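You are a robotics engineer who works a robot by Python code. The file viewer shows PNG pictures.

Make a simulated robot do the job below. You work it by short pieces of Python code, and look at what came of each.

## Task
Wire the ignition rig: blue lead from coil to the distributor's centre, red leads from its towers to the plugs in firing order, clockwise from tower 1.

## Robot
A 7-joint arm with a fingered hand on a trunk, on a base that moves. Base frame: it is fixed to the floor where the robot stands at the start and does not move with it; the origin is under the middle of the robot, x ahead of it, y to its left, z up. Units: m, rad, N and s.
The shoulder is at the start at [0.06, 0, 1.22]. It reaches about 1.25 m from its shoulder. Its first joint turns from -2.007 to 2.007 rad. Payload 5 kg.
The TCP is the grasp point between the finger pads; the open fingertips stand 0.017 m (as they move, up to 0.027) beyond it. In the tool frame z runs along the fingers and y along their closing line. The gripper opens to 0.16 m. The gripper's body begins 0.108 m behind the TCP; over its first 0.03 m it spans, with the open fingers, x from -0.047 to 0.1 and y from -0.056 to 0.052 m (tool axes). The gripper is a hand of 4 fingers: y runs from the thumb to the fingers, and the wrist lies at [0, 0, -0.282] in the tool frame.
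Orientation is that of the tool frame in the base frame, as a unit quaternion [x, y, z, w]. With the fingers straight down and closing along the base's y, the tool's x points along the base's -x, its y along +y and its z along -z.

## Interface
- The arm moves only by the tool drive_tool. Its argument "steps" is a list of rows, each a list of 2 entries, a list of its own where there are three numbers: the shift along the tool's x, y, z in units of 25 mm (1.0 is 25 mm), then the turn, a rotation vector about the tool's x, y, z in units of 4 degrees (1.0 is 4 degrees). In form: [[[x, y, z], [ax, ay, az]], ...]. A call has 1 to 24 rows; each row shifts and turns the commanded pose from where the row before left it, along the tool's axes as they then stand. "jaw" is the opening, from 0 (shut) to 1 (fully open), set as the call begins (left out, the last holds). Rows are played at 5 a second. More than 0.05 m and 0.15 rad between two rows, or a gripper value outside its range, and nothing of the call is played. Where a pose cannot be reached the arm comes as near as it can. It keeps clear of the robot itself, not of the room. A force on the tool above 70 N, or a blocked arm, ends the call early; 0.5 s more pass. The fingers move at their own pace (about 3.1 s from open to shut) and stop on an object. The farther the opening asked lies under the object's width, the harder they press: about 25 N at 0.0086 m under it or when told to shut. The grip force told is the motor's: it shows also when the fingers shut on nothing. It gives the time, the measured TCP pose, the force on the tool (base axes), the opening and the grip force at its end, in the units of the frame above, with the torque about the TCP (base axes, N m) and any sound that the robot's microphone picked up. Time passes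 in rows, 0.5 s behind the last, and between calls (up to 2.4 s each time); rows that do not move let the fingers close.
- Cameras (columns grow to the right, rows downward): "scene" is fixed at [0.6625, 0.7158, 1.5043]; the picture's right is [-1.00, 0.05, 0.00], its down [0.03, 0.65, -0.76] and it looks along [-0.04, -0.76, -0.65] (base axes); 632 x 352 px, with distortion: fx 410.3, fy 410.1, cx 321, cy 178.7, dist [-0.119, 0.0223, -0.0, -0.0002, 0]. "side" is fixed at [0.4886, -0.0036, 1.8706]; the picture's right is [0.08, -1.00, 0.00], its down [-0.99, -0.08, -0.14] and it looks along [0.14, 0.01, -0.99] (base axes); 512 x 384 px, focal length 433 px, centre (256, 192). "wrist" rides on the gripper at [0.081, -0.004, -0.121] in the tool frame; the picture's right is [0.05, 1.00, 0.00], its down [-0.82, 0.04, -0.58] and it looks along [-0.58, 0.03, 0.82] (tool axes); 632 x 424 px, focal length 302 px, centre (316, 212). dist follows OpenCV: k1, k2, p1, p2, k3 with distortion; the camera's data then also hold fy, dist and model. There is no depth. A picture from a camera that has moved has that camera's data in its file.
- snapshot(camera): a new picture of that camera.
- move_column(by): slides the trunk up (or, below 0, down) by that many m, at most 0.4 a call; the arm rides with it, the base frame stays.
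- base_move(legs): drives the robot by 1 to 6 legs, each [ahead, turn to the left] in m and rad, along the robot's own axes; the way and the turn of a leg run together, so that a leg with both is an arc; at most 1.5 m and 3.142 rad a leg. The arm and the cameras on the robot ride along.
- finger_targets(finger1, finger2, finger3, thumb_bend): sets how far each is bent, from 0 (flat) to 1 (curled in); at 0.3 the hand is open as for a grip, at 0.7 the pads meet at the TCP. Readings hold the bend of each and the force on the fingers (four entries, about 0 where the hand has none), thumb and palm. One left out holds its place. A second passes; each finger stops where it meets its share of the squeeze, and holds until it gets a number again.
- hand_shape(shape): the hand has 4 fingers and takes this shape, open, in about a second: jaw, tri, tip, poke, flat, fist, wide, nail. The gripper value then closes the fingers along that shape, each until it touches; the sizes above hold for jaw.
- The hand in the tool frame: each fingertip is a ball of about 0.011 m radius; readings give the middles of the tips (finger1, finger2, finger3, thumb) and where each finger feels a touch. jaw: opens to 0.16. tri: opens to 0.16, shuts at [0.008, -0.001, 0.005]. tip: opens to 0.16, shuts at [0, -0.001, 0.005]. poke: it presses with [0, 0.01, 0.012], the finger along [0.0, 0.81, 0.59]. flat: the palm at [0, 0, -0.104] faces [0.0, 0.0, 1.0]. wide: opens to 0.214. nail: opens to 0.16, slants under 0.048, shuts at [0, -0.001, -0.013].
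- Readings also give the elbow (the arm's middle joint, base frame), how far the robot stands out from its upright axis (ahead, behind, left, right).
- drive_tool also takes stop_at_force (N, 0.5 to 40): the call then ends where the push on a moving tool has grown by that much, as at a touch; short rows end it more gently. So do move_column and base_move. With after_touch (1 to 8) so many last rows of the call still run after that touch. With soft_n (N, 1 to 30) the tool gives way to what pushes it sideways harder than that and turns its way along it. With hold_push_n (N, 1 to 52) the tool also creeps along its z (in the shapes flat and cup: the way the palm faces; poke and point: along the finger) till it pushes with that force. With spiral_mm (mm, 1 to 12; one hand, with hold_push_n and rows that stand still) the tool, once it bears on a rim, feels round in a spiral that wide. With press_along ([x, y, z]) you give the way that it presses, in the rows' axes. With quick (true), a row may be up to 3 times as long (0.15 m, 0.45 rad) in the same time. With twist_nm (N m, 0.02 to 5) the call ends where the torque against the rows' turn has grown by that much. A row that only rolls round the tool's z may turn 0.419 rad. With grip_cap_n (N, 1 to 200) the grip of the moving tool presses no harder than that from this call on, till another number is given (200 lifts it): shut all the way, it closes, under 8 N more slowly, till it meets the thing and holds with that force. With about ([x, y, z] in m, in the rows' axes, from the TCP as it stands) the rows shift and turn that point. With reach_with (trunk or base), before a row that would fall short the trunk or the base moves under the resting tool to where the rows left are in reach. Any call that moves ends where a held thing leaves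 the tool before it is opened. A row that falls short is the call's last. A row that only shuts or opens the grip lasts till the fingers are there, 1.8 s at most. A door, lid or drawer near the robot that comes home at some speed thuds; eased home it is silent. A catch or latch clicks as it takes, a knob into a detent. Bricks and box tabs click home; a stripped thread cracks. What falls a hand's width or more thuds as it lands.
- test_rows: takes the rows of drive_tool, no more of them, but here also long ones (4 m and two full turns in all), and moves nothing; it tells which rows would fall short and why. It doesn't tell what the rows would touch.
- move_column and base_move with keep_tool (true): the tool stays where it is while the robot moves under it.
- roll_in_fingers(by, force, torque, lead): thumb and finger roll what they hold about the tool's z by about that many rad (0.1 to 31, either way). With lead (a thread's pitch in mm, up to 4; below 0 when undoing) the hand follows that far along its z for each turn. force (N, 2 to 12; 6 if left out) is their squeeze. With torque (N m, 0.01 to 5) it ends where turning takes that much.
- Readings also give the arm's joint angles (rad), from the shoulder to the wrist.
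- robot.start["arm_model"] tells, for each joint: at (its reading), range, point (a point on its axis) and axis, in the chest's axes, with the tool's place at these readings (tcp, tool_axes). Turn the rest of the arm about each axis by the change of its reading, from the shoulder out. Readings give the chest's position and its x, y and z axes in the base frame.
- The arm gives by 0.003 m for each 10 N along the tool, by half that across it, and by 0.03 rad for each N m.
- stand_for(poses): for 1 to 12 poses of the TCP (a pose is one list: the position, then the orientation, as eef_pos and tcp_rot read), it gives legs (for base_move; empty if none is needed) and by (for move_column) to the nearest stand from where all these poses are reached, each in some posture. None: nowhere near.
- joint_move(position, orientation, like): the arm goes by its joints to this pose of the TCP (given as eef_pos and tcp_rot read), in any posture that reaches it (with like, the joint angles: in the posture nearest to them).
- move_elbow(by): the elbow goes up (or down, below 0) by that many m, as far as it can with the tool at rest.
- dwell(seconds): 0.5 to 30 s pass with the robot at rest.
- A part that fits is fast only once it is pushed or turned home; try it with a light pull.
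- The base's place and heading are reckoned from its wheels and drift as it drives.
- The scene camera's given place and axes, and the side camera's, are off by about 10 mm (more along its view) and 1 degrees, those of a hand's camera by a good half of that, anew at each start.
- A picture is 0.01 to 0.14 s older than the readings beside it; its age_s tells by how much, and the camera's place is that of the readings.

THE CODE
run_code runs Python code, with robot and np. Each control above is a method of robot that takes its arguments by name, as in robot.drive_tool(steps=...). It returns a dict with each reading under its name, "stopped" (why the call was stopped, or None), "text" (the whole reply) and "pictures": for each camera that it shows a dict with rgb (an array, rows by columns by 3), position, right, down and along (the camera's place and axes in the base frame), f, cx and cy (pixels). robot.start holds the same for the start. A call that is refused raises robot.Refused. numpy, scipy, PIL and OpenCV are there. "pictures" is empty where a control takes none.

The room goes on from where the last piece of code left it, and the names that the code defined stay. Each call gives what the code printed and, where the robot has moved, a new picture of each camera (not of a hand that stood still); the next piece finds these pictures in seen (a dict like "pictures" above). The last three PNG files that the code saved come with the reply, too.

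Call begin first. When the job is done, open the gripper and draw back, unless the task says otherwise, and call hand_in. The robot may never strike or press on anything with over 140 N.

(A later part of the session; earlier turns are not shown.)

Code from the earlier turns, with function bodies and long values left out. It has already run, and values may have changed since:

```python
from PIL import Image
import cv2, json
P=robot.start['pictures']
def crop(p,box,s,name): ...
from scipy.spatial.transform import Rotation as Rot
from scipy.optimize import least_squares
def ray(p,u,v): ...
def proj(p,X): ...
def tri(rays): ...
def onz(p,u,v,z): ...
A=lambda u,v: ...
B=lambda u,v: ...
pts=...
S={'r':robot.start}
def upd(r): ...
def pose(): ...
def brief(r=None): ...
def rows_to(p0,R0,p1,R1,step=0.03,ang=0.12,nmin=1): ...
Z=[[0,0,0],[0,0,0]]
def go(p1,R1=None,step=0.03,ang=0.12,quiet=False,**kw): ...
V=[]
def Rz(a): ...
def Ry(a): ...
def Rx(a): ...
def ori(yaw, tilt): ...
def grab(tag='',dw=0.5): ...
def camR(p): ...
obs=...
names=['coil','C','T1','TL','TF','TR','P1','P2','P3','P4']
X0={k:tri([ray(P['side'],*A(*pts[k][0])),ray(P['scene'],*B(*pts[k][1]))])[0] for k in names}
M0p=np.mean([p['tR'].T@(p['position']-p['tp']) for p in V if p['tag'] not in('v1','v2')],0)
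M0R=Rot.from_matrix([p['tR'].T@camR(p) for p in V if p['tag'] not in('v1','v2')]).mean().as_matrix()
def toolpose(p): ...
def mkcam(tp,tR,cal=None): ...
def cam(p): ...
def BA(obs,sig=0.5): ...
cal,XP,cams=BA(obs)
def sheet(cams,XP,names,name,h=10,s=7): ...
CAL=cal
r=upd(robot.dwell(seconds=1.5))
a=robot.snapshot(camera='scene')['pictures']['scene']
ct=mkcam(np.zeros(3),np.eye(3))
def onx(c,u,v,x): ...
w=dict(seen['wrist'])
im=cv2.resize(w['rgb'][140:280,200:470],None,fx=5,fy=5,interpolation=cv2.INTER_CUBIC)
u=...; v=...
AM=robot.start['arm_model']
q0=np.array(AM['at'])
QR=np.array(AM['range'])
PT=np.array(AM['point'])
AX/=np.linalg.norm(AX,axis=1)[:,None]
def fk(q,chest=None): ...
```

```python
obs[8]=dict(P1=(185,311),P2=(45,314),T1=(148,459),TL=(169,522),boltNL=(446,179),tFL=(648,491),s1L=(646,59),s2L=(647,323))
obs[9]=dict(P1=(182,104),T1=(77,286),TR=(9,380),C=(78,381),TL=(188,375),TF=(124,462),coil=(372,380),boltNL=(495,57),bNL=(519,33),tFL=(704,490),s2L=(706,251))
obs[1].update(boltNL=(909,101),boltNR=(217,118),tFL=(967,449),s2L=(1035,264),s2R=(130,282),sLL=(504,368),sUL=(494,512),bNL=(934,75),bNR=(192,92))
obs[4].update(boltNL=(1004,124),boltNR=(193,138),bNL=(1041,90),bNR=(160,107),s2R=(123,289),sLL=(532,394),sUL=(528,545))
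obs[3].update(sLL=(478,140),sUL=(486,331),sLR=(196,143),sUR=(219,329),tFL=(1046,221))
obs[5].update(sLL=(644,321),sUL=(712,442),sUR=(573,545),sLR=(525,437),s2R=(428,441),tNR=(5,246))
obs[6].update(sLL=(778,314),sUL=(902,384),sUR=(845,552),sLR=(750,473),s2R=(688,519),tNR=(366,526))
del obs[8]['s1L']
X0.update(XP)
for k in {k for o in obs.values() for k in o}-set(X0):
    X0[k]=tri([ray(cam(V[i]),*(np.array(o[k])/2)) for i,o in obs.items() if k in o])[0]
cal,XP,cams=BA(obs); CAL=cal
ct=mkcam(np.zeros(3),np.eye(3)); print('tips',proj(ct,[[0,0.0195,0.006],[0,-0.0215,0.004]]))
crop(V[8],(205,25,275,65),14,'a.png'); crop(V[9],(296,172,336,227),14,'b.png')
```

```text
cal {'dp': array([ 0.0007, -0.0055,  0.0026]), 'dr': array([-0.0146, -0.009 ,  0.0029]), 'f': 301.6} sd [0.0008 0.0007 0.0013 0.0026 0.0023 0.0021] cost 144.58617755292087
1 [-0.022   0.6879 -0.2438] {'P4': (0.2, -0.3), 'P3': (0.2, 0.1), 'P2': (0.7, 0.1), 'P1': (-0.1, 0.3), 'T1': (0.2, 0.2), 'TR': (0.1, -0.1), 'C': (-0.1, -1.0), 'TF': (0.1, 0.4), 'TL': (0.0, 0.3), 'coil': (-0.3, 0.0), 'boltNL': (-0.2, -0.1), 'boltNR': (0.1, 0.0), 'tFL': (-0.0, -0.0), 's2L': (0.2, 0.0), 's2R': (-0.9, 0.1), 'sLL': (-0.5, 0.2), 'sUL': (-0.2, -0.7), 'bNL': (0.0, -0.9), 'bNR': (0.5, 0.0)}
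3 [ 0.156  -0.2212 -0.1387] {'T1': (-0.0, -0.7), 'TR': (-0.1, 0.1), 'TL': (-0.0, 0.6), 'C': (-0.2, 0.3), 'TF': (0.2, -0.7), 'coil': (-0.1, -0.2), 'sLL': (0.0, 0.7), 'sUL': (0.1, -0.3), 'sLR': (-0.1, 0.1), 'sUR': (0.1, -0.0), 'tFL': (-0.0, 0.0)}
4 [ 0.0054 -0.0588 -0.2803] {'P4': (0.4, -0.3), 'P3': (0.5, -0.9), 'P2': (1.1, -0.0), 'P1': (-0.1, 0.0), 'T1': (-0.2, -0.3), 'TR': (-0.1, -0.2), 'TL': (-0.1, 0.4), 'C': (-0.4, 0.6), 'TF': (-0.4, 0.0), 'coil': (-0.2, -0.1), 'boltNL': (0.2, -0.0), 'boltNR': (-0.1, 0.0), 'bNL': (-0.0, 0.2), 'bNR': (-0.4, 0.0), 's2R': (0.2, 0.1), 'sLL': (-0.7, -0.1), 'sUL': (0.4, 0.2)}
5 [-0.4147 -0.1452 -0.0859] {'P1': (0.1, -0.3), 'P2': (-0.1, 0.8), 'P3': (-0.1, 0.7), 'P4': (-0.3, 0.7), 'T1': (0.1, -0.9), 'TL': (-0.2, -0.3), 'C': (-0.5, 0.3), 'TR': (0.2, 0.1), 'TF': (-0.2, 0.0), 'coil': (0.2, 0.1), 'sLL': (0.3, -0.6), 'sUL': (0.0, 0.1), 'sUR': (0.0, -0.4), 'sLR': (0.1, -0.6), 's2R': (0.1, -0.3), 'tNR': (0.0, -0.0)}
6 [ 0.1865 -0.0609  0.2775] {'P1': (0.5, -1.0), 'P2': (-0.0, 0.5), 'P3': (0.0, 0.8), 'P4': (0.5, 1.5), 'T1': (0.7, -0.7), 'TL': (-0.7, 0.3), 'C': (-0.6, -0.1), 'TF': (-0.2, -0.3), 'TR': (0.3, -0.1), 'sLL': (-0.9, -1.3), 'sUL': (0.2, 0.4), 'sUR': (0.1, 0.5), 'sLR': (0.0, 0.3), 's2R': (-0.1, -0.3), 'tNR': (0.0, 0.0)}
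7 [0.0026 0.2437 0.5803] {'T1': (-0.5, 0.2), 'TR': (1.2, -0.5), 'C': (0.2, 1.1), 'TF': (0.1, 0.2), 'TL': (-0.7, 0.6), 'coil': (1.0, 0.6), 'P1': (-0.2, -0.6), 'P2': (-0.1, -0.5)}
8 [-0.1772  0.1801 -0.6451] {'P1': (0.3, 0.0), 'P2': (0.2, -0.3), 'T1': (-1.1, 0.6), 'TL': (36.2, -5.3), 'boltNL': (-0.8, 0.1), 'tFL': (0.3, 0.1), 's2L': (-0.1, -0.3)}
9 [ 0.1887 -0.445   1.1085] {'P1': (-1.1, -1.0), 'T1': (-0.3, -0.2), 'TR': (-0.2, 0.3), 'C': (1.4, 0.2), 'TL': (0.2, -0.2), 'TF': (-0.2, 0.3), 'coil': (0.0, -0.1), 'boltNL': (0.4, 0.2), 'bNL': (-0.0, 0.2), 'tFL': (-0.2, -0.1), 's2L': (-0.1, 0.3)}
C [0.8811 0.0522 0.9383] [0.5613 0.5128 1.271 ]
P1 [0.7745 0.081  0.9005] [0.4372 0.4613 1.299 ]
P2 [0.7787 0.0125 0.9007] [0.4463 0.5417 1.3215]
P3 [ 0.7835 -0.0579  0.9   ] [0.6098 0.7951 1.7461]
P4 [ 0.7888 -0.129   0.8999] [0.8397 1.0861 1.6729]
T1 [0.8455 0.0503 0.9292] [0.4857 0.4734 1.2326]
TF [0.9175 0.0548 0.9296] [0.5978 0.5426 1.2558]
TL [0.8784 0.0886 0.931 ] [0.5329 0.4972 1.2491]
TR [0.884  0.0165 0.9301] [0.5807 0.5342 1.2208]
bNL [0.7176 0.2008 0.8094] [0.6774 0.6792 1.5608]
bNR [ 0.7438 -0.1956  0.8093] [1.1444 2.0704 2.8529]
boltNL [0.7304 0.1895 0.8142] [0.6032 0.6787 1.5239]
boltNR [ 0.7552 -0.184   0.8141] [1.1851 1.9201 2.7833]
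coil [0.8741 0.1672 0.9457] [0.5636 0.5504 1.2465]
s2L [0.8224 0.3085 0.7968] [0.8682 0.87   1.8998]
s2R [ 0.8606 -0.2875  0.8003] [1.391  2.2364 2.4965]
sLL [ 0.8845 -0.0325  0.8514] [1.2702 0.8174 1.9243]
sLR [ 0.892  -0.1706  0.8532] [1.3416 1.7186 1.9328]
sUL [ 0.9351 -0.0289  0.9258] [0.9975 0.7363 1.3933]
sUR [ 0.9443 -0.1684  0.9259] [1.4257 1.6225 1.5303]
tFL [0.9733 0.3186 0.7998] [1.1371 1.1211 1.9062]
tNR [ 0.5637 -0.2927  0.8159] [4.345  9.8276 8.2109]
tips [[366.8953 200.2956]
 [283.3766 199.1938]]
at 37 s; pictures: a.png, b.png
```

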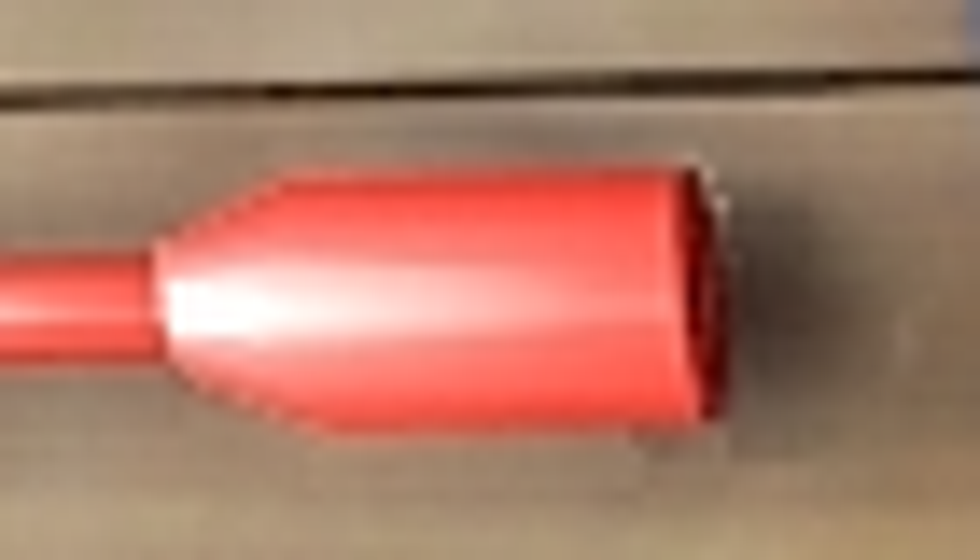

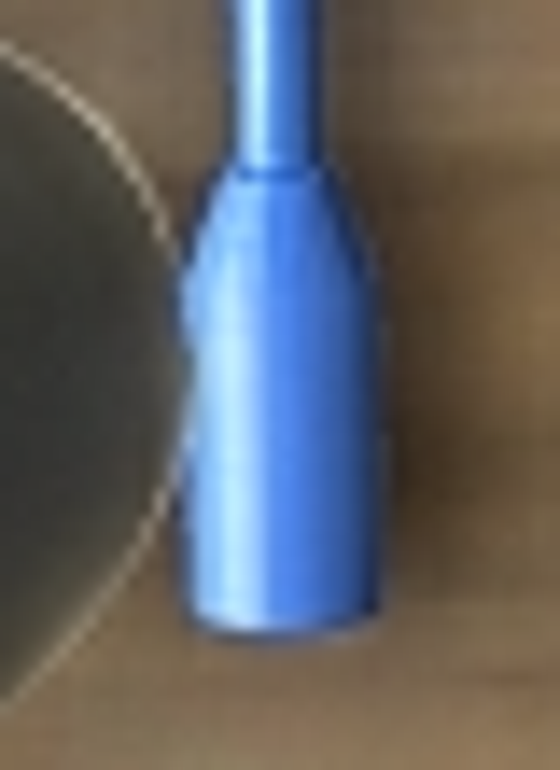

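```python
obs[8]['C']=obs[8].pop('TL'); obs[8]['TR']=(113,513)
import io,contextlib
with contextlib.redirect_stdout(io.StringIO()): cal,XP,cams=BA(obs)
CAL=cal; print(cal)
for k in names+['tFL','s2L','s2R','bNL']: print(k,XP[k])
c=cams[8]; f=lambda u,v:onz(c,205+u/14,25+v/14,0.809)
print('red: neck',f(155,302),'mouth',f(700,297),'shoulder',f(300,305),'edges',f(500,172),f(500,430),'cable',f(80,252),f(80,362))
c=cams[9]; f=lambda u,v:onz(c,296+u/14,172+v/14,0.809)
print('blue: neck',f(277,170),'mouth',f(285,622),'edges',f(188,560),f(382,560))
for nm,uv in (('coil cap L',(346,350)),('coil band R',(512,325))): print(nm,onz(c,uv[0]/2,uv[1]/2,0.92 if 'cap' in nm else 0.85))
def ik(p,R,qs,chest,it=60):
    q=np.array(qs,float); mid=QR.mean(1); hw=(QR[:,1]-QR[:,0])/2
    for _ in range(it):
        t,Rr,P_,A_=fk(q,chest)
        e=np.r_[p-t,Rot.from_matrix(R@Rr.T).as_rotvec()*0.3]
        if np.linalg.norm(e)<2e-4: break
        J=np.r_[np.cross(A_,t-P_).T,A_.T*0.3]
        w=np.clip(1-((q-mid)/hw)**8,0.02,1)
        dq=w*(J.T@np.linalg.solve((J*w)@J.T+1e-4*np.eye(6),e))
        q=np.clip(q+dq*min(1,0.3/np.abs(dq).max()),QR[:,0],QR[:,1])
    return q,np.linalg.norm(e)
def swivel_table(p,R,chest):
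    out=[]
    for s in (-1.0,-0.5,0,0.5,1.0):
        best=None
        for q7 in (-2,0,2):
          for q5,q6 in ((0,0.9),(1.3,0.9),(-1.3,0.9),(0,-0.5)):
            q,e=ik(p,R,[s*0.8,0.7,s,1.5,q5,q6,q7],chest,30)
            if e<1e-3:
                m=np.min(np.minimum(q-QR[:,0],QR[:,1]-q))
                if best is None or m>best[0]: best=(m,q,fk(q,chest)[2][3])
        out.append(best)
    return out
import time; t0=time.time()
for bx,bz in ((0,1.22),(0.13,1.22),(0.13,1.42)):
    print('base',bx,bz)
    for h in range(-180,180,45):
        o=[b for b in swivel_table(XP['TF']+[0,0,0.015],ori(h+180,-60),[bx,0,bz]) if b is not None and b[2][2]>1.25]
        if o:
            b=max(o,key=lambda b:b[0]); print(' h',h,round(b[0],2),b[1].round(2),b[2].round(2))
        else: print(' h',h,None)
    if time.time()-t0>60: break
```

```text
{'dp': array([ 0.0009, -0.0053,  0.0024]), 'dr': array([-0.0153, -0.0097,  0.0028]), 'f': 301.6}
coil [0.8742 0.1672 0.9457]
C [0.8813 0.0522 0.9382]
T1 [0.8455 0.0502 0.9293]
TL [0.8786 0.0887 0.9307]
TF [0.9176 0.0548 0.9296]
TR [0.884  0.0165 0.9302]
P1 [0.7744 0.0809 0.9007]
P2 [0.7786 0.0124 0.901 ]
P3 [ 0.7834 -0.0579  0.9002]
P4 [ 0.7887 -0.1291  0.9001]
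tFL [0.9734 0.3184 0.8   ]
s2L [0.8225 0.3084 0.7969]
s2R [ 0.8604 -0.2875  0.8007]
bNL [0.7177 0.2008 0.8093]
red: neck [0.6886 0.1874 0.809 ] mouth [0.6865 0.2284 0.809 ] shoulder [0.6884 0.1983 0.809 ] edges [0.679  0.2142 0.809 ] [0.6962 0.2124 0.809 ] cable [0.6855 0.1823 0.809 ] [0.6929 0.1811 0.809 ]
blue: neck [0.8923 0.2672 0.809 ] mouth [0.9332 0.2697 0.809 ] edges [0.9278 0.2609 0.809 ] [0.9271 0.2781 0.809 ]
coil cap L [0.8679 0.1468 0.92  ]
coil band R [0.8639 0.2027 0.85  ]
base 0 1.22
 h -180 None
 h -135 None
 h -90 0.51 [-0.4   1.34 -0.18  0.8   2.35 -1.49  0.6 ] [0.52 0.19 1.29]
 h -45 0.98 [-0.45  1.01 -0.19  1.59  1.59 -0.77  0.93] [0.46 0.19 1.45]
 h 0 0.67 [ 0.63  1.23  0.97  1.9   0.38 -0.9   0.46] [ 0.47 -0.25  1.36]
 h 45 0.89 [ 0.89  1.41  1.13  1.67 -0.75  0.09  0.85] [ 0.4  -0.36  1.28]
 h 90 0.84 [ 0.6   1.46  0.97  0.98  0.04  1.17 -0.26] [ 0.49 -0.25  1.25]
 h 135 None
base 0.13 1.22
 h -180 None
 h -135 0.01 [-0.29  1.41 -0.14  0.64 -0.4   1.99 -2.14] [0.67 0.14 1.26]
 h -90 0.71 [-0.53  1.1  -0.22  1.37 -0.78  1.29 -2.29] [0.6  0.22 1.41]
 h -45 0.63 [-1.11  1.2  -0.94  1.94 -1.14  0.21 -2.1 ] [0.43 0.41 1.38]
 h 0 0.34 [ 0.64  1.1   0.87  2.22  0.28 -1.08  0.71] [ 0.58 -0.25  1.42]
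 h 45 0.54 [ 1.    1.25  1.01  2.02 -0.7  -0.15  0.84] [ 0.48 -0.39  1.35]
 h 90 1.07 [ 0.87  1.38  1.05  1.49 -0.05  0.92 -0.25] [ 0.54 -0.35  1.29]
 h 135 0.2 [ 0.38  1.43  0.72  0.8   0.    1.8  -0.71] [ 0.66 -0.16  1.26]
base 0.13 1.42
 h -180 None
 h -135 None
 h -90 0.79 [-0.52  1.44 -0.24  1.14 -0.73  1.22 -2.21] [0.63 0.24 1.44]
 h -45 0.83 [-0.96  1.47 -0.7   1.74 -1.42  0.35 -1.66] [0.5  0.4  1.44]
 h 0 0.56 [ 0.74  1.65  0.87  2.   -0.04 -1.18  0.47] [ 0.58 -0.31  1.35]
 h 45 0.75 [ 1.03  1.7   0.98  1.82 -0.35 -0.11  0.11] [ 0.47 -0.4   1.33]
 h 90 1.1 [ 0.73  1.58  0.81  1.28  0.1   0.9  -0.55] [ 0.58 -0.31  1.38]
 h 135 None
at 37 s; pictures: none, as the robot has not moved
```

```python
c=cams[3]
def onv(c,u,v,P):  # point on the vertical through P nearest to the ray
    return tri([ray(c,u,v),(np.array(P),np.array([0,0,1.]))])[0]
print('TR base',onv(c,572/2,225/2,XP['TR']),'step',onv(c,571/2,246/2,XP['TR']),'neck top',onv(c,570/2,261/2,XP['TR']))
print('cap r',onz(c,539/2,200/2,0.897),onz(c,772/2,200/2,0.897))
print('coil',onz(c,853/2,230/2,0.91),onz(c,986/2,225/2,0.91))
c=cams[4]; print('P2 base',onv(c,605/2,233/2,XP['P2']),'hex top',onv(c,603/2,250/2,XP['P2']),'cer top',onv(c,600/2,303/2,XP['P2']))
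print('block',[onz(c,u/2,v/2,0.84) for u,v in((833,191),(231,199),(815,264),(272,269))])
RIGYAW=np.degrees(np.arctan2(XP['P4'][0]-XP['P1'][0],XP['P1'][1]-XP['P4'][1])); print(RIGYAW)
def seg(a,b,r0,r1=None,n=7):
    r1=r0 if r1 is None else r1
    t=np.linspace(0,1,n)[:,None]; return np.c_[np.array(a)*(1-t)+np.array(b)*t,r0*(1-t)+r1*t]
def hand(w=0.03):
    d=(w-0.018)/2; H={}
    f=[(0,w/2+.0105,.006),(0,.038+d*.95,-.011),(0,.055+d*.55,-.048),(0,.035,-.10)]
    t=[(0,-w/2-.0125,.004),(0,-.034-d*.95,-.015),(0,-.057-d*.55,-.048),(0,-.035,-.105)]
    H['ftip']=seg(f[0],f[1],.0105,.011);H['ttip']=seg(t[0],t[1],.0125,.013)
    H['finger']=np.r_[seg(f[1],f[2],.011,.013),seg(f[2],f[3],.013)]
    H['thumb']=np.r_[seg(t[1],t[2],.013,.017),seg(t[2],t[3],.017)]
    H['f1']=seg((.03,.035,-.10),(.03,.125,-.015),.012,.0105,14);H['f3']=seg((-.03,.035,-.10),(-.03,.125,-.015),.012,.0105,14)
    H['palm']=np.array([(x,y,z,.012) for x in(-.038,-.019,0,.019,.038) for y in(-.044,-.022,0,.02,.04) for z in(-.116,-.135,-.155)])
    H['cam']=np.array([(x,y,z,.012) for x in(.06,.088) for y in(-.008,.002) for z in(-.12,-.14)])
    H['wrist']=np.r_[seg((0,0,-.17),(0,0,-.22),.04),[(0,0,-.282,.075)]]
    return H
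def sd_box(P,c,h,yaw):
    q=np.abs((P-c)@Rz(yaw))-h; return np.linalg.norm(np.maximum(q,0),axis=1)+np.minimum(q.max(1),0)
def sd_cyl(P,c,r,z0,z1):
    q=np.c_[np.linalg.norm(P[:,:2]-c[:2],axis=1)-r,np.abs(P[:,2]-(z0+z1)/2)-(z1-z0)/2]
    return np.linalg.norm(np.maximum(q,0),axis=1)+np.minimum(q.max(1),0)
def rig(x,y,z): return np.r_[XP['C'][:2],0]+Rz(RIGYAW)@np.array([x,y,z])
DONE=set()
def world(P,skip=(),done=None):
    done=DONE if done is None else done
    W={}
    W['table']=sd_box(P,rig(-0.121,-0.04,0.78),np.array([.23,.30,.02]),RIGYAW)
    W['board']=sd_box(P,rig(-0.053,-0.04,0.805),np.array([.10,.20,.005]),RIGYAW)
    W['block']=sd_box(P,rig(-0.105,-0.069,0.825),np.array([.02,.137,.017]),RIGYAW)
    W['cap']=sd_cyl(P,XP['C'],.053,.8,.902); W['coilb']=sd_cyl(P,XP['coil'],.03,.8,.922)
    a,b,cc=XP['sLL'],XP['sLR'],XP['sUL']; G=np.array([a+(b-a)*s+(cc-a)*t for s in np.linspace(0,1,25) for t in np.linspace(0,1,15)])
    W['sign']=np.linalg.norm(P[:,None]-G[None],axis=2).min(1)-0.003
    for k in names:
        if k in skip: continue
        z=XP[k][2]
        W[k]=sd_cyl(P,XP[k],.008,.8,z)
        if k in done:
            W[k]=np.minimum(sd_cyl(P,XP[k],.0085,.8,z+.018),sd_cyl(P,XP[k],.004,.8,z+.045))
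    return W
def clear(p,R,w=0.03,skip=(),done=None,n=3,notip=False):
    out=[]
    for hk,s in hand(w).items():
        Pw=p+s[:,:3]@R.T
        for wk,d in world(Pw,skip,done).items():
            if notip and wk=='table' and hk in('ftip','ttip'): continue
            out.append((round(float((d-s[:,3]).min()*1000),1),hk,wk))
    return sorted(out)[:n]
PIN=np.array([0,-0.001,0.005])
def grip_pose(pt,mdir,alpha,cfg,roll=0,h=0.0125):
    # pt: xy of the pinch on the boot; mdir: heading of the mouth (deg); roll>0 lifts the spare fingers
    R=ori(mdir,alpha) if cfg==2 else ori(mdir+180,-alpha)
    m=Rz(mdir)@np.array([1.,0,0]); ax=np.cross(R[:,1],[0,0,1.])
    R=Rot.from_rotvec(ax*np.radians(roll)).as_matrix()@R
    lo=min((R@np.array([0,.0195,.006]))[2]-.0105,(R@np.array([0,-.0215,.004]))[2]-.0125)
    p=np.r_[pt[:2],0]-R@PIN; p[2]=0.8-lo
    return p,R
for al in (0,10,20,30,40):
    for ro in (0,-5):
        p,R=grip_pose(np.array([0.9145,0.2686]),3.5,al,2,ro); print(al,ro,p,clear(p,R,0.03,notip=True))
```

```text
TR base [0.884  0.0162 0.9005] step [0.884  0.0163 0.9122] neck top [0.884  0.0164 0.9204]
cap r [0.8732 0.0019 0.897 ] [0.8669 0.1025 0.897 ]
coil [0.8685 0.1367 0.91  ] [0.862  0.1902 0.91  ]
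P2 base [0.7786 0.0118 0.8406] hex top [0.7786 0.0117 0.8543] cer top [0.7786 0.012  0.892 ]
block [array([0.752 , 0.1133, 0.84  ]), array([ 0.77  , -0.1622,  0.84  ]), array([0.7911, 0.116 , 0.84  ]), array([ 0.8091, -0.1598,  0.84  ])]
3.870517431549775
0 0 [0.9144 0.2696 0.8165] [(11.5, 'ttip', 'board'), (13.2, 'thumb', 'board'), (13.9, 'thumb', 'coilb')]
0 -5 [0.9144 0.27   0.8182] [(14.3, 'finger', 'table'), (14.6, 'ttip', 'board'), (17.2, 'thumb', 'coilb')]
10 0 [0.9136 0.2695 0.8164] [(7.2, 'thumb', 'coilb'), (11.4, 'ttip', 'board'), (13.0, 'thumb', 'board')]
10 -5 [0.9135 0.27   0.8181] [(10.8, 'thumb', 'coilb'), (14.1, 'finger', 'table'), (14.5, 'ttip', 'board')]
20 0 [0.9127 0.2695 0.8163] [(1.5, 'thumb', 'coilb'), (11.0, 'ttip', 'board'), (12.3, 'thumb', 'board')]
20 -5 [0.9127 0.2699 0.8178] [(5.3, 'thumb', 'coilb'), (13.3, 'finger', 'table'), (14.3, 'ttip', 'board')]
30 0 [0.9119 0.2694 0.816 ] [(-2.8, 'thumb', 'coilb'), (10.5, 'ttip', 'board'), (11.2, 'thumb', 'board')]
30 -5 [0.9119 0.2698 0.8174] [(1.0, 'thumb', 'coilb'), (12.1, 'finger', 'table'), (13.9, 'ttip', 'board')]
40 0 [0.9112 0.2694 0.8156] [(-5.7, 'thumb', 'coilb'), (9.5, 'ttip', 'board'), (9.7, 'thumb', 'board')]
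40 -5 [0.9112 0.2697 0.8168] [(-2.1, 'thumb', 'coilb'), (10.4, 'finger', 'table'), (13.2, 'ttip', 'board')]
at 37 s; pictures: none, as the robot has not moved
```

```python
def meas(r):
    p=np.array(r['eef_pos'],float);R=Rot.from_quat(r['tcp_rot'])
    w=r.get('pictures',{}).get('wrist')
    if w is not None:
        Rc=Rot.from_matrix(camR(w)@M0R.T); pc=w['position']-Rc.as_matrix()@M0p
        p=(p+pc)/2; R=Rot.concatenate([R,Rc]).mean()
    return p,R.as_matrix()
S['cmd']=meas(S['r'])
def cmd(): return S['cmd'][0].copy(),S['cmd'][1].copy()
def settle(r,p1,R1,gain=0.4):
    p,R=meas(r); e=p-p1; er=Rot.from_matrix(R@R1.T).as_rotvec()
    if r['stopped'] or np.linalg.norm(e)>0.006 or np.linalg.norm(er)>0.04: gain=1
    elif np.linalg.norm(r['contact_force'])>3: gain=0
    S['cmd']=(p1+gain*e,Rot.from_rotvec(gain*er).as_matrix()@R1)
    return e,er
def path_rows(wps,step=0.03,ang=0.12,start=None):
    p0,R0=start or cmd(); rows=[]
    for p1,R1 in wps:
        p1=np.array(p1,float); R1=R0 if R1 is None else R1
        rows+=rows_to(p0,R0,p1,R1,step,ang); p0,R0=p1,R1
    return rows,p0,R0
def path(wps,step=0.03,ang=0.12,quiet=False,tail=0,**kw):
    rows,p1,R1=path_rows(wps,step,ang); rows+=[Z]*tail
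    for i in range(0,len(rows),24):
        r=upd(robot.drive_tool(steps=rows[i:i+24],**kw))
        if r['stopped']: break
    e,er=settle(r,p1,R1)
    if not quiet:
        brief(r); print('  err mm',(e*1000).round(1),'deg',np.degrees(er).round(2),'q',r['joint angles'],'elbow',r['elbow'])
    known=('clock','eef_pos','tcp_rot','contact_force','ft_torque','opening','finger','shape','bend','joint','elbow','trunk','robot x','stands','chest','mean force')
    ex=[l for l in r['text'].split('\n') if not l.startswith(known)]
    if ex: print('  >>',ex)
    return r
def go(p1,R1=None,**kw): return path([(p1,R1)],**kw)
def test(wps,start=None):
    rows,_,_=path_rows(wps,0.12,0.35,start); print(len(rows),robot.test_rows(steps=rows)['text'])
def ins_pose(k,h,alpha,cfg,up=0.004):
    R=ori(h+180,-(90-alpha)) if cfg==2 else ori(h,90-alpha)
    return XP[k]+[0,0,up]-R@PIN,R
for h in (-110,-90,-70,-50):
    print(h,clear(*ins_pose('coil',h,15,2),skip=['coil']))
pg,Rg=grip_pose(np.array([0.9145,0.2686]),3.5,15,2)
pi_,Ri_=ins_pose('coil',-80,15,2,0.05)
test([(pg+[0,0,.06],Rg),(pg,Rg),(pg+[-0.03,0,0.08],Rg),([0.85,0.27,0.97],ori(45,-20)),([0.85,0.24,1.0],ori(90,-60)),(pi_,Ri_),(pi_-[0,0,.05],Ri_)])
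path([([0.90,0.29,1.0],Rg),(pg+[0,0.008,0.10],Rg),(pg+[0,0.003,0.04],Rg)],jaw=0.030/0.16)
def wcam(dw=0.5):
    if dw: upd(robot.dwell(seconds=dw))
    w=robot.snapshot(camera='wrist')['pictures']['wrist']
    c=mkcam(*cmd()); c['rgb']=w['rgb']; c['tp'],c['tR']=cmd(); return c
def boot_pts(mouth,a,n=24):
    a=a/np.linalg.norm(a); e1=np.cross(a,[0.3,0.5,0.8]);e1/=np.linalg.norm(e1);e2=np.cross(a,e1)
    t=np.linspace(0,2*np.pi,n,endpoint=False); ring=np.outer(np.cos(t),e1)+np.outer(np.sin(t),e2)
    return [mouth-a*s+ring*r for s,r in((0,.0085),(.030,.0085),(.041,.0045))]
def show(c,name,ctr=None,hw=(90,70),s=6,boots=(),marks=(),rot=False):
    u0,v0=(326,200) if ctr is None else ctr
    u0=int(u0-hw[0]);v0=int(v0-hw[1])
    M=np.array([[s,0,-s*(u0-0.5)-0.5],[0,s,-s*(v0-0.5)-0.5]])
    im=cv2.warpAffine(c['rgb'],M,(2*hw[0]*s,2*hw[1]*s),flags=cv2.INTER_CUBIC)
    T=lambda X:((np.atleast_2d(proj(c,X))-[u0,v0])*s).astype(np.int32)
    for mouth,a in boots:
        rg=boot_pts(np.array(mouth),np.array(a))
        cv2.polylines(im,[cv2.convexHull(T(np.concatenate(rg)))],True,(0,255,0),1)
        for q in T(rg[0]): cv2.circle(im,tuple(map(int,q)),1,(255,255,0),-1)
        for q in T(rg[2]): cv2.circle(im,tuple(map(int,q)),1,(255,255,0),-1)
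    for X in marks: cv2.drawMarker(im,tuple(map(int,T(X)[0])),(0,255,255),cv2.MARKER_CROSS,14,1)
    for u in range(-(-u0//20)*20,u0+2*hw[0],20): cv2.putText(im,str(u),((u-u0)*s+2,20),0,0.45,(255,255,0),1); cv2.line(im,((u-u0)*s,0),((u-u0)*s,10),(255,255,0),1)
    for v in range(-(-v0//20)*20,v0+2*hw[1],20): cv2.putText(im,str(v),(12,(v-v0)*s+4),0,0.45,(255,255,0),1); cv2.line(im,(0,(v-v0)*s),(10,(v-v0)*s),(255,255,0),1)
    Image.fromarray(im).save(name); S['last']=(u0,v0,s); print(name,'origin',u0,v0,'scale',s)
c=wcam(); mB=np.array([0.9332,0.2697,0.8085]); aB=Rz(3.5)@[1,0,0]
show(c,'a.png',ctr=(326,165),boots=[(mB,aB)])
```

```text
-110 [(15.5, 'ttip', 'coilb'), (17.0, 'ftip', 'coilb'), (22.5, 'thumb', 'coilb')]
-90 [(15.5, 'ttip', 'coilb'), (17.0, 'ftip', 'coilb'), (22.5, 'thumb', 'coilb')]
-70 [(15.5, 'ttip', 'coilb'), (17.0, 'ftip', 'coilb'), (22.5, 'thumb', 'coilb')]
-50 [(15.5, 'ttip', 'coilb'), (17.0, 'ftip', 'coilb'), (22.5, 'thumb', 'coilb')]
12 every row is in reach
fingertips at the last pose, as now bent (base frame): [[0.748, 0.157, 0.981], [0.854, 0.163, 0.946], [0.745, 0.172, 0.923], [0.894, 0.172, 0.946]]
pos [0.912, 0.2728, 0.8559] q [-0.032, 0.991, 0.001, 0.129] F [-0.6, -0.1, 0.0] T [0.0, -0.02, -0.03] open 0.0295 ff 0.2 stop None t 40.2
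  err mm [-1.1  0.3 -0.5] deg [-0.37  0.16  0.15] q [-0.164, 1.108, 0.298, 1.248, -0.574, 0.621, -0.927] elbow [0.5176, 0.0857, 1.4061]
a.png origin 236 95 scale 6
at 41 s; pictures: scene, wrist, side, a.png
```

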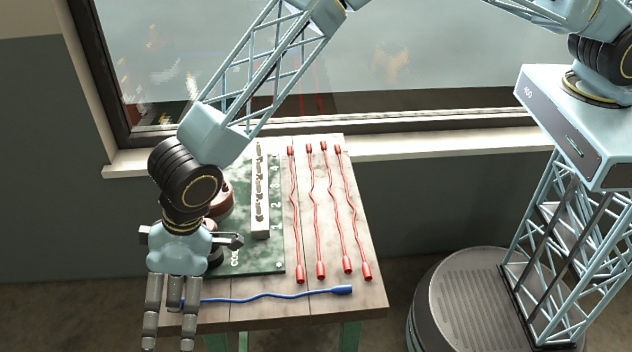

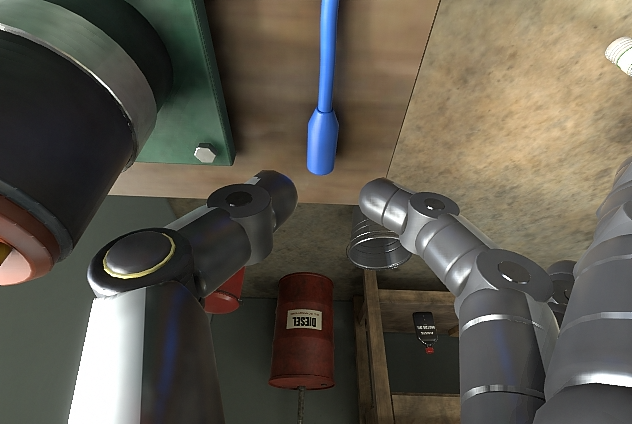

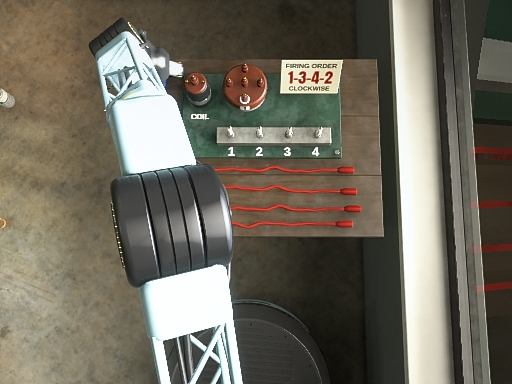

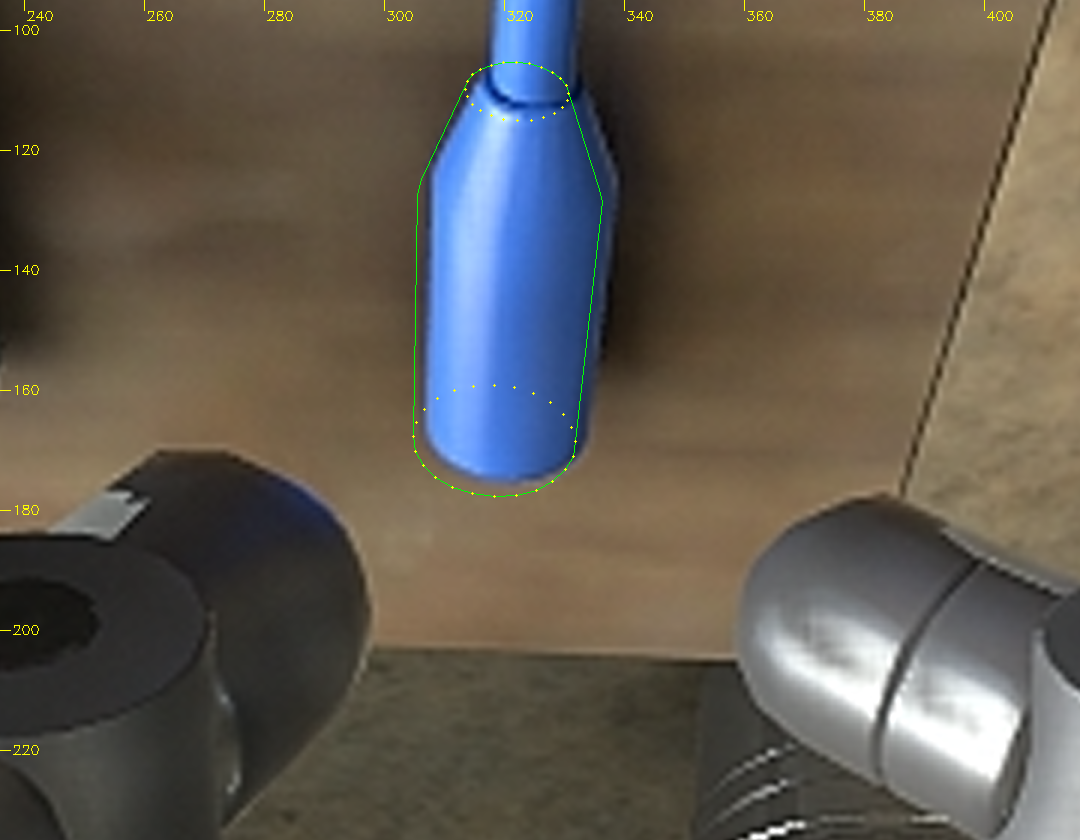

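```python
from scipy.ndimage import map_coordinates, gaussian_filter
BR,BL,BC=0.0085,0.040,0.030
def boot_pts(mouth,a,n=24):
    a=a/np.linalg.norm(a); e1=np.cross(a,[0.3,0.5,0.8]);e1/=np.linalg.norm(e1);e2=np.cross(a,e1)
    t=np.linspace(0,2*np.pi,n,endpoint=False); ring=np.outer(np.cos(t),e1)+np.outer(np.sin(t),e2)
    return [mouth-a*s+ring*r for s,r in((0,BR),(BC,BR),(BL,.0045))]
def score(rgb,col):
    I=rgb.astype(float)
    if col=='b': return (I[...,2]-I[...,0])/(I.sum(2)/3+60)
    return (I[...,0]-I[...,1]*1.0-np.abs(I[...,1]-I[...,2])*1.0)/(I.sum(2)/3+60)
def outline(c,mouth,a,rad=None):
    # silhouette points (3d) and their outward normals (3d)
    rad=rad or BR
    a=a/np.linalg.norm(a); v=c['position']-mouth; vp=v-a*(v@a); D=np.linalg.norm(vp); e1=vp/D; e2=np.cross(a,e1)
    th=np.arccos(min(0.99,rad/D)); Pn=[];Nn=[]
    for sg in(1,-1):
        n=e1*np.cos(th)+sg*e2*np.sin(th)
        for s in np.linspace(0.002,BC-0.002,10): Pn.append(mouth-a*s+n*rad);Nn.append(n)
    ts=np.linspace(th+0.3,2*np.pi-th-0.3,12) if v@a>0 else np.linspace(-th+0.3,th-0.3,12)
    sg=-1 if False else 1
    for t in ts:
        n=e1*np.cos(t)+e2*np.sin(t); tg=np.cross(a,n); X=mouth+n*rad
        nn=np.cross(tg,c['position']-X); nn/=np.linalg.norm(nn); nn*=np.sign(nn@(a+n*0.3))
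        Pn.append(X);Nn.append(nn)
    return np.array(Pn),np.array(Nn)
def fit_boot(cs,par,x0,sig,col,rngs=(8,4,2.5),verbose=True):
    # par(x)->(mouth,a[,rad]); edges of the colour score along the outline's normals
    if isinstance(cs,dict): cs=[cs]
    SC=[gaussian_filter(score(c['rgb'],col),0.6) for c in cs]; x=np.array(x0,float); x0=x.copy(); sig=np.array(sig,float)
    for rng in rngs:
        E=[]
        for c,sc in zip(cs,SC):
            Pn,Nn=outline(c,*par(x)); uv=proj(c,Pn); n=proj(c,Pn+Nn*1e-4)-uv; n/=np.linalg.norm(n,axis=1)[:,None]
            t=np.arange(-rng-1,rng+1.01,0.25); Q=uv[:,None]+t[None,:,None]*n[:,None]
            prof=map_coordinates(sc,[Q[...,1]-0.5,Q[...,0]-0.5],order=1,mode='nearest')
            g=prof[:,:-8]-prof[:,8:]; j=g.argmax(1); gm=g.max(1)
            ok=(gm>0.12)&(j>0)&(j<g.shape[1]-1)
            E.append((uv+t[4:-4][j][:,None]*n,n,ok))
        def res(x):
            r=[(x-x0)/sig]
            for c,(e,n,ok) in zip(cs,E):
                r.append(((proj(c,outline(c,*par(x))[0])-e)*n).sum(1)[ok]/0.5)
            return np.concatenate(r)
        s=least_squares(res,x,loss='soft_l1',x_scale=sig); x=s.x
    rr=s.fun[len(x):]*0.5
    if verbose: print('fit',x,'n',len(rr),'med px',np.median(np.abs(rr)).round(2) if len(rr) else None)
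    return x
def on_table(x): return np.array([x[0],x[1],0.8+BR]),Rz(x[2])@np.array([1.,0,0])
x=fit_boot(c,on_table,[0.9322,0.2707,3.5],[0.01,0.01,10],'b')
print(fit_boot(c,lambda x:on_table(x)+(x[3],),np.r_[x,BR],[0.01,0.01,10,0.001],'b'))
mB,aB=on_table(x); show(c,'a.png',ctr=(326,165),boots=[(mB,aB)])
pg,Rg=grip_pose(mB-aB*0.018,x[2],15,2); print(pg,clear(pg,Rg,notip=True))
go(pg+[0,0,0.008],Rg)
r=go(pg+[0,0,-0.004],Rg,step=0.001,stop_at_force=2.5); print(r['text'])
c=wcam(); show(c,'b.png',boots=[(mB,aB)])
```

```text
fit [0.9312 0.2705 3.0872] n 32 med px 0.24
fit [0.931  0.2705 3.0758 0.0086] n 32 med px 0.22
[0.931  0.2705 3.0758 0.0086]
a.png origin 236 95 scale 6
[0.9119 0.2704 0.8164] [(4.1, 'thumb', 'coilb'), (12.1, 'ttip', 'board'), (13.3, 'thumb', 'board')]
pos [0.9122, 0.2707, 0.8232] q [-0.028, 0.991, 0.002, 0.129] F [0.5, 1.1, 1.1] T [0.02, 0.02, -0.02] open 0.0295 ff 0.1 stop None t 41.6
  err mm [ 0.3  0.3 -1.2] deg [-0.2   0.16  0.13] q [-0.173, 1.148, 0.281, 1.236, -0.581, 0.588, -0.909] elbow [0.5244, 0.0935, 1.3851]
pos [0.9103, 0.2702, 0.8189] q [-0.028, 0.991, 0.001, 0.129] F [-0.1, 0.2, 1.6] T [-0.07, 0.0, 0.03] open 0.0303 ff 0.0 stop stopped in row 8: the force on the tool changed by as much as was asked; the commanded pose now lies on the row's line, as far along as the tool got t 43.6
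  err mm [-1.6 -0.2  6.5] deg [-0.31  0.16  0.11] q [-0.176, 1.154, 0.278, 1.234, -0.583, 0.585, -0.906] elbow [0.5253, 0.0955, 1.3816]
  >> ['touch: [-, -, -, [0.0076, -0.0314, 0.0193]]', "stopped in row 8: the force on the tool changed by as much as was asked; the commanded pose now lies on the row's line, as far along as the tool got"]
clock: 43.6
eef_pos: [0.9103, 0.2702, 0.8189]
tcp_rot: [-0.028, 0.991, 0.001, 0.129]
contact_force: [-0.1, 0.2, 1.6]
ft_torque: [-0.07, 0.0, 0.03]
opening: 0.0303
finger_force: 0.0
shape: tip
bend: [0.01, 0.63, 0.01, 0.62]
finger forces: [0.0, 0.1, 0.1, 0.0, 0.7, 0.0]
fingertips: [[0.0299, 0.1255, -0.0154], [-0.0002, 0.0263, 0.0063], [-0.03, 0.1245, -0.0151], [0.0007, -0.0284, 0.004]]
touch: [-, -, -, [0.0076, -0.0314, 0.0193]]
joint angles: [-0.176, 1.154, 0.278, 1.234, -0.583, 0.585, -0.906]
elbow: [0.5253, 0.0955, 1.3816]
joints allow a turn about the tool's z of: [4.887, -2.443]
trunk travel left (down, up): [-0.575, 0.415]
robot x, y, heading: [0.0003, -0.0031, 0.005]
stands out: [0.943, 0.31, 0.412, 0.35]
chest position: [0.0005, -0.0012, 1.2211]
chest axes: [[1.0, 0.0, -0.0001], [0.0, 1.0, -0.0002], [0.0001, 0.0002, 1.0]]
stopped in row 8: the force on the tool changed by as much as was asked; the commanded pose now lies on the row's line, as far along as the tool got
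b.png origin 236 130 scale 6
at 44 s; pictures: scene, wrist, side, a.png, b.png
```

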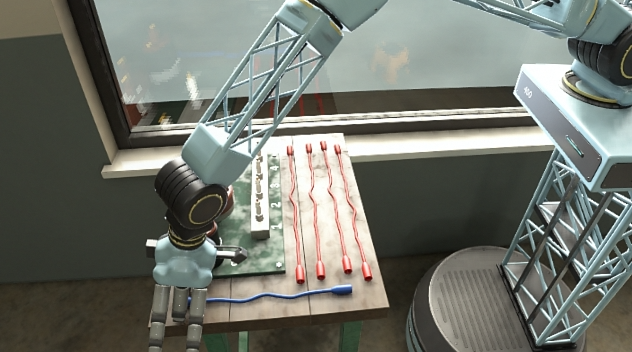

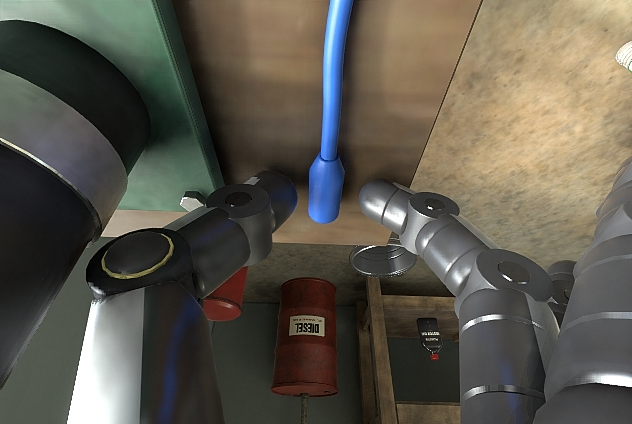

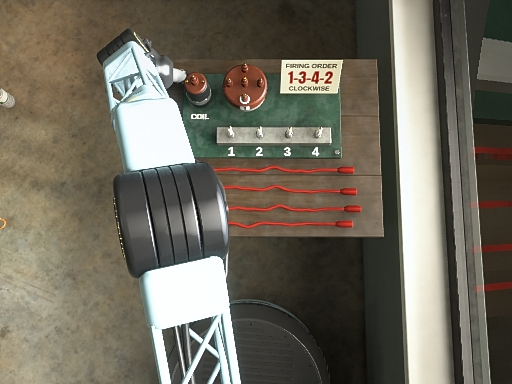

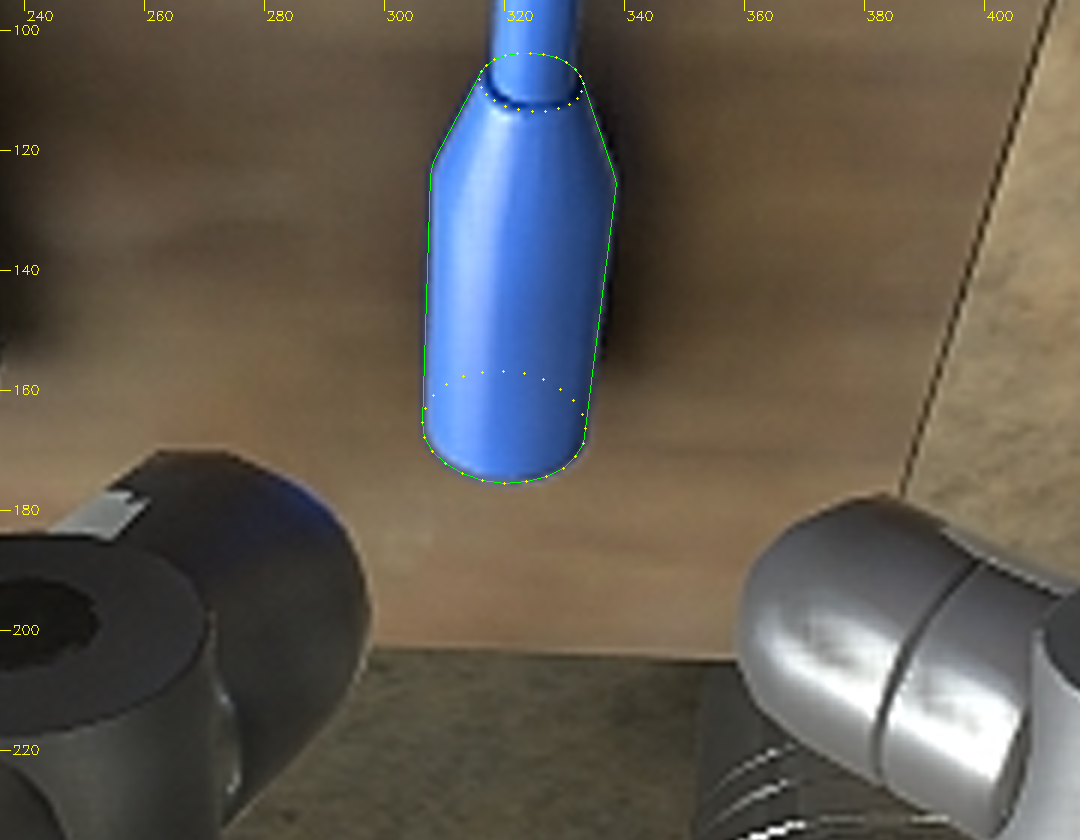

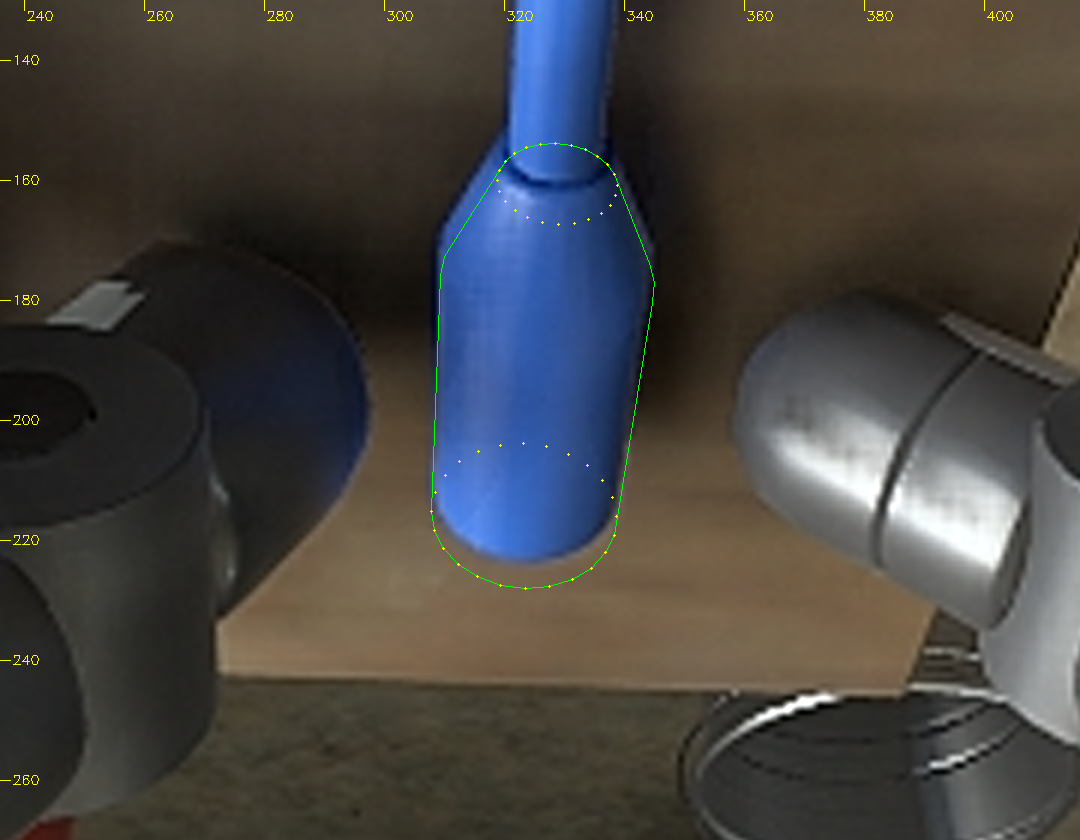

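```python
def fing(r=None):
    r=r or S['r']; print('  tips',r['fingertips'][1],r['fingertips'][3],'ff',r['finger forces'],'touch',r.get('touch'),'mF',r.get('mean force'),'open',r['opening'],'grip',r['finger_force'])
S['cmd']=(np.array([0.9115,0.2704,0.8195]),Rg)
p,R=cmd()
r=go(p+[0,0,-0.0015],R,tail=3); fing()
r=upd(robot.drive_tool(steps=[Z]*10,jaw=0.0,grip_cap_n=12)); print(r['text'])
c=wcam(); show(c,'a.png'); fing()
```

```text
pos [0.911, 0.2701, 0.8179] q [-0.028, 0.991, 0.001, 0.129] F [-0.5, -0.3, 3.0] T [-0.04, -0.01, -0.02] open 0.0307 ff 0.0 stop None t 45.0
  err mm [-0.5 -0.3 -0.1] deg [-0.31  0.16  0.11] q [-0.176, 1.155, 0.276, 1.234, -0.583, 0.585, -0.906] elbow [0.5253, 0.0955, 1.3816]
  >> ['touch: [-, -, -, [0.0079, -0.0306, 0.0192]]']
  tips [-0.0002, 0.0263, 0.0063] [0.0, -0.0264, 0.0045] ff [0.0, 0.2, 0.1, 0.0, 2.6, 0.0] touch [None, None, None, [0.0079, -0.0306, 0.0192]] mF [0.02, 0.25, 2.15] open 0.0307 grip 0.0
clock: 47.3
eef_pos: [0.9118, 0.2702, 0.8191]
tcp_rot: [-0.028, 0.991, 0.001, 0.129]
contact_force: [0.4, -1.2, 3.4]
mean force: [0.2, -0.92, 3.02]
ft_torque: [-0.02, -0.05, 0.0]
opening: 0.0125
finger_force: 12.4
shape: tip
bend: [0.18, 0.7, 0.22, 0.66]
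finger forces: [0.1, 9.4, 0.0, 0.1, 9.7, 0.0]
fingertips: [[0.0309, 0.1055, 0.0005], [-0.0009, 0.0118, 0.0045], [-0.0299, 0.1013, 0.0024], [0.0, -0.0201, 0.0042]]
touch: [-, [-0.0005, 0.0038, 0.006], -, [0.0011, -0.0119, 0.0085]]
joint angles: [-0.176, 1.155, 0.276, 1.234, -0.583, 0.585, -0.906]
elbow: [0.5253, 0.0955, 1.3816]
joints allow a turn about the tool's z of: [4.887, -2.443]
trunk travel left (down, up): [-0.575, 0.415]
robot x, y, heading: [0.0003, -0.0031, 0.005]
stands out: [0.95, 0.31, 0.388, 0.35]
chest position: [0.0004, -0.0013, 1.2211]
chest axes: [[1.0, 0.0, 0.0], [0.0, 1.0, -0.0001], [0.0, 0.0001, 1.0]]
a.png origin 236 130 scale 6
  tips [-0.0009, 0.0118, 0.0045] [0.0, -0.0201, 0.0042] ff [0.0, 9.4, 0.0, 0.0, 9.7, 0.0] touch [None, [0.0003, 0.004, 0.0061], None, [0.0016, -0.0117, 0.0087]] mF [0.62, -1.85, 2.81] open 0.0125 grip 11.9
at 48 s; pictures: scene, wrist, side, a.png
```

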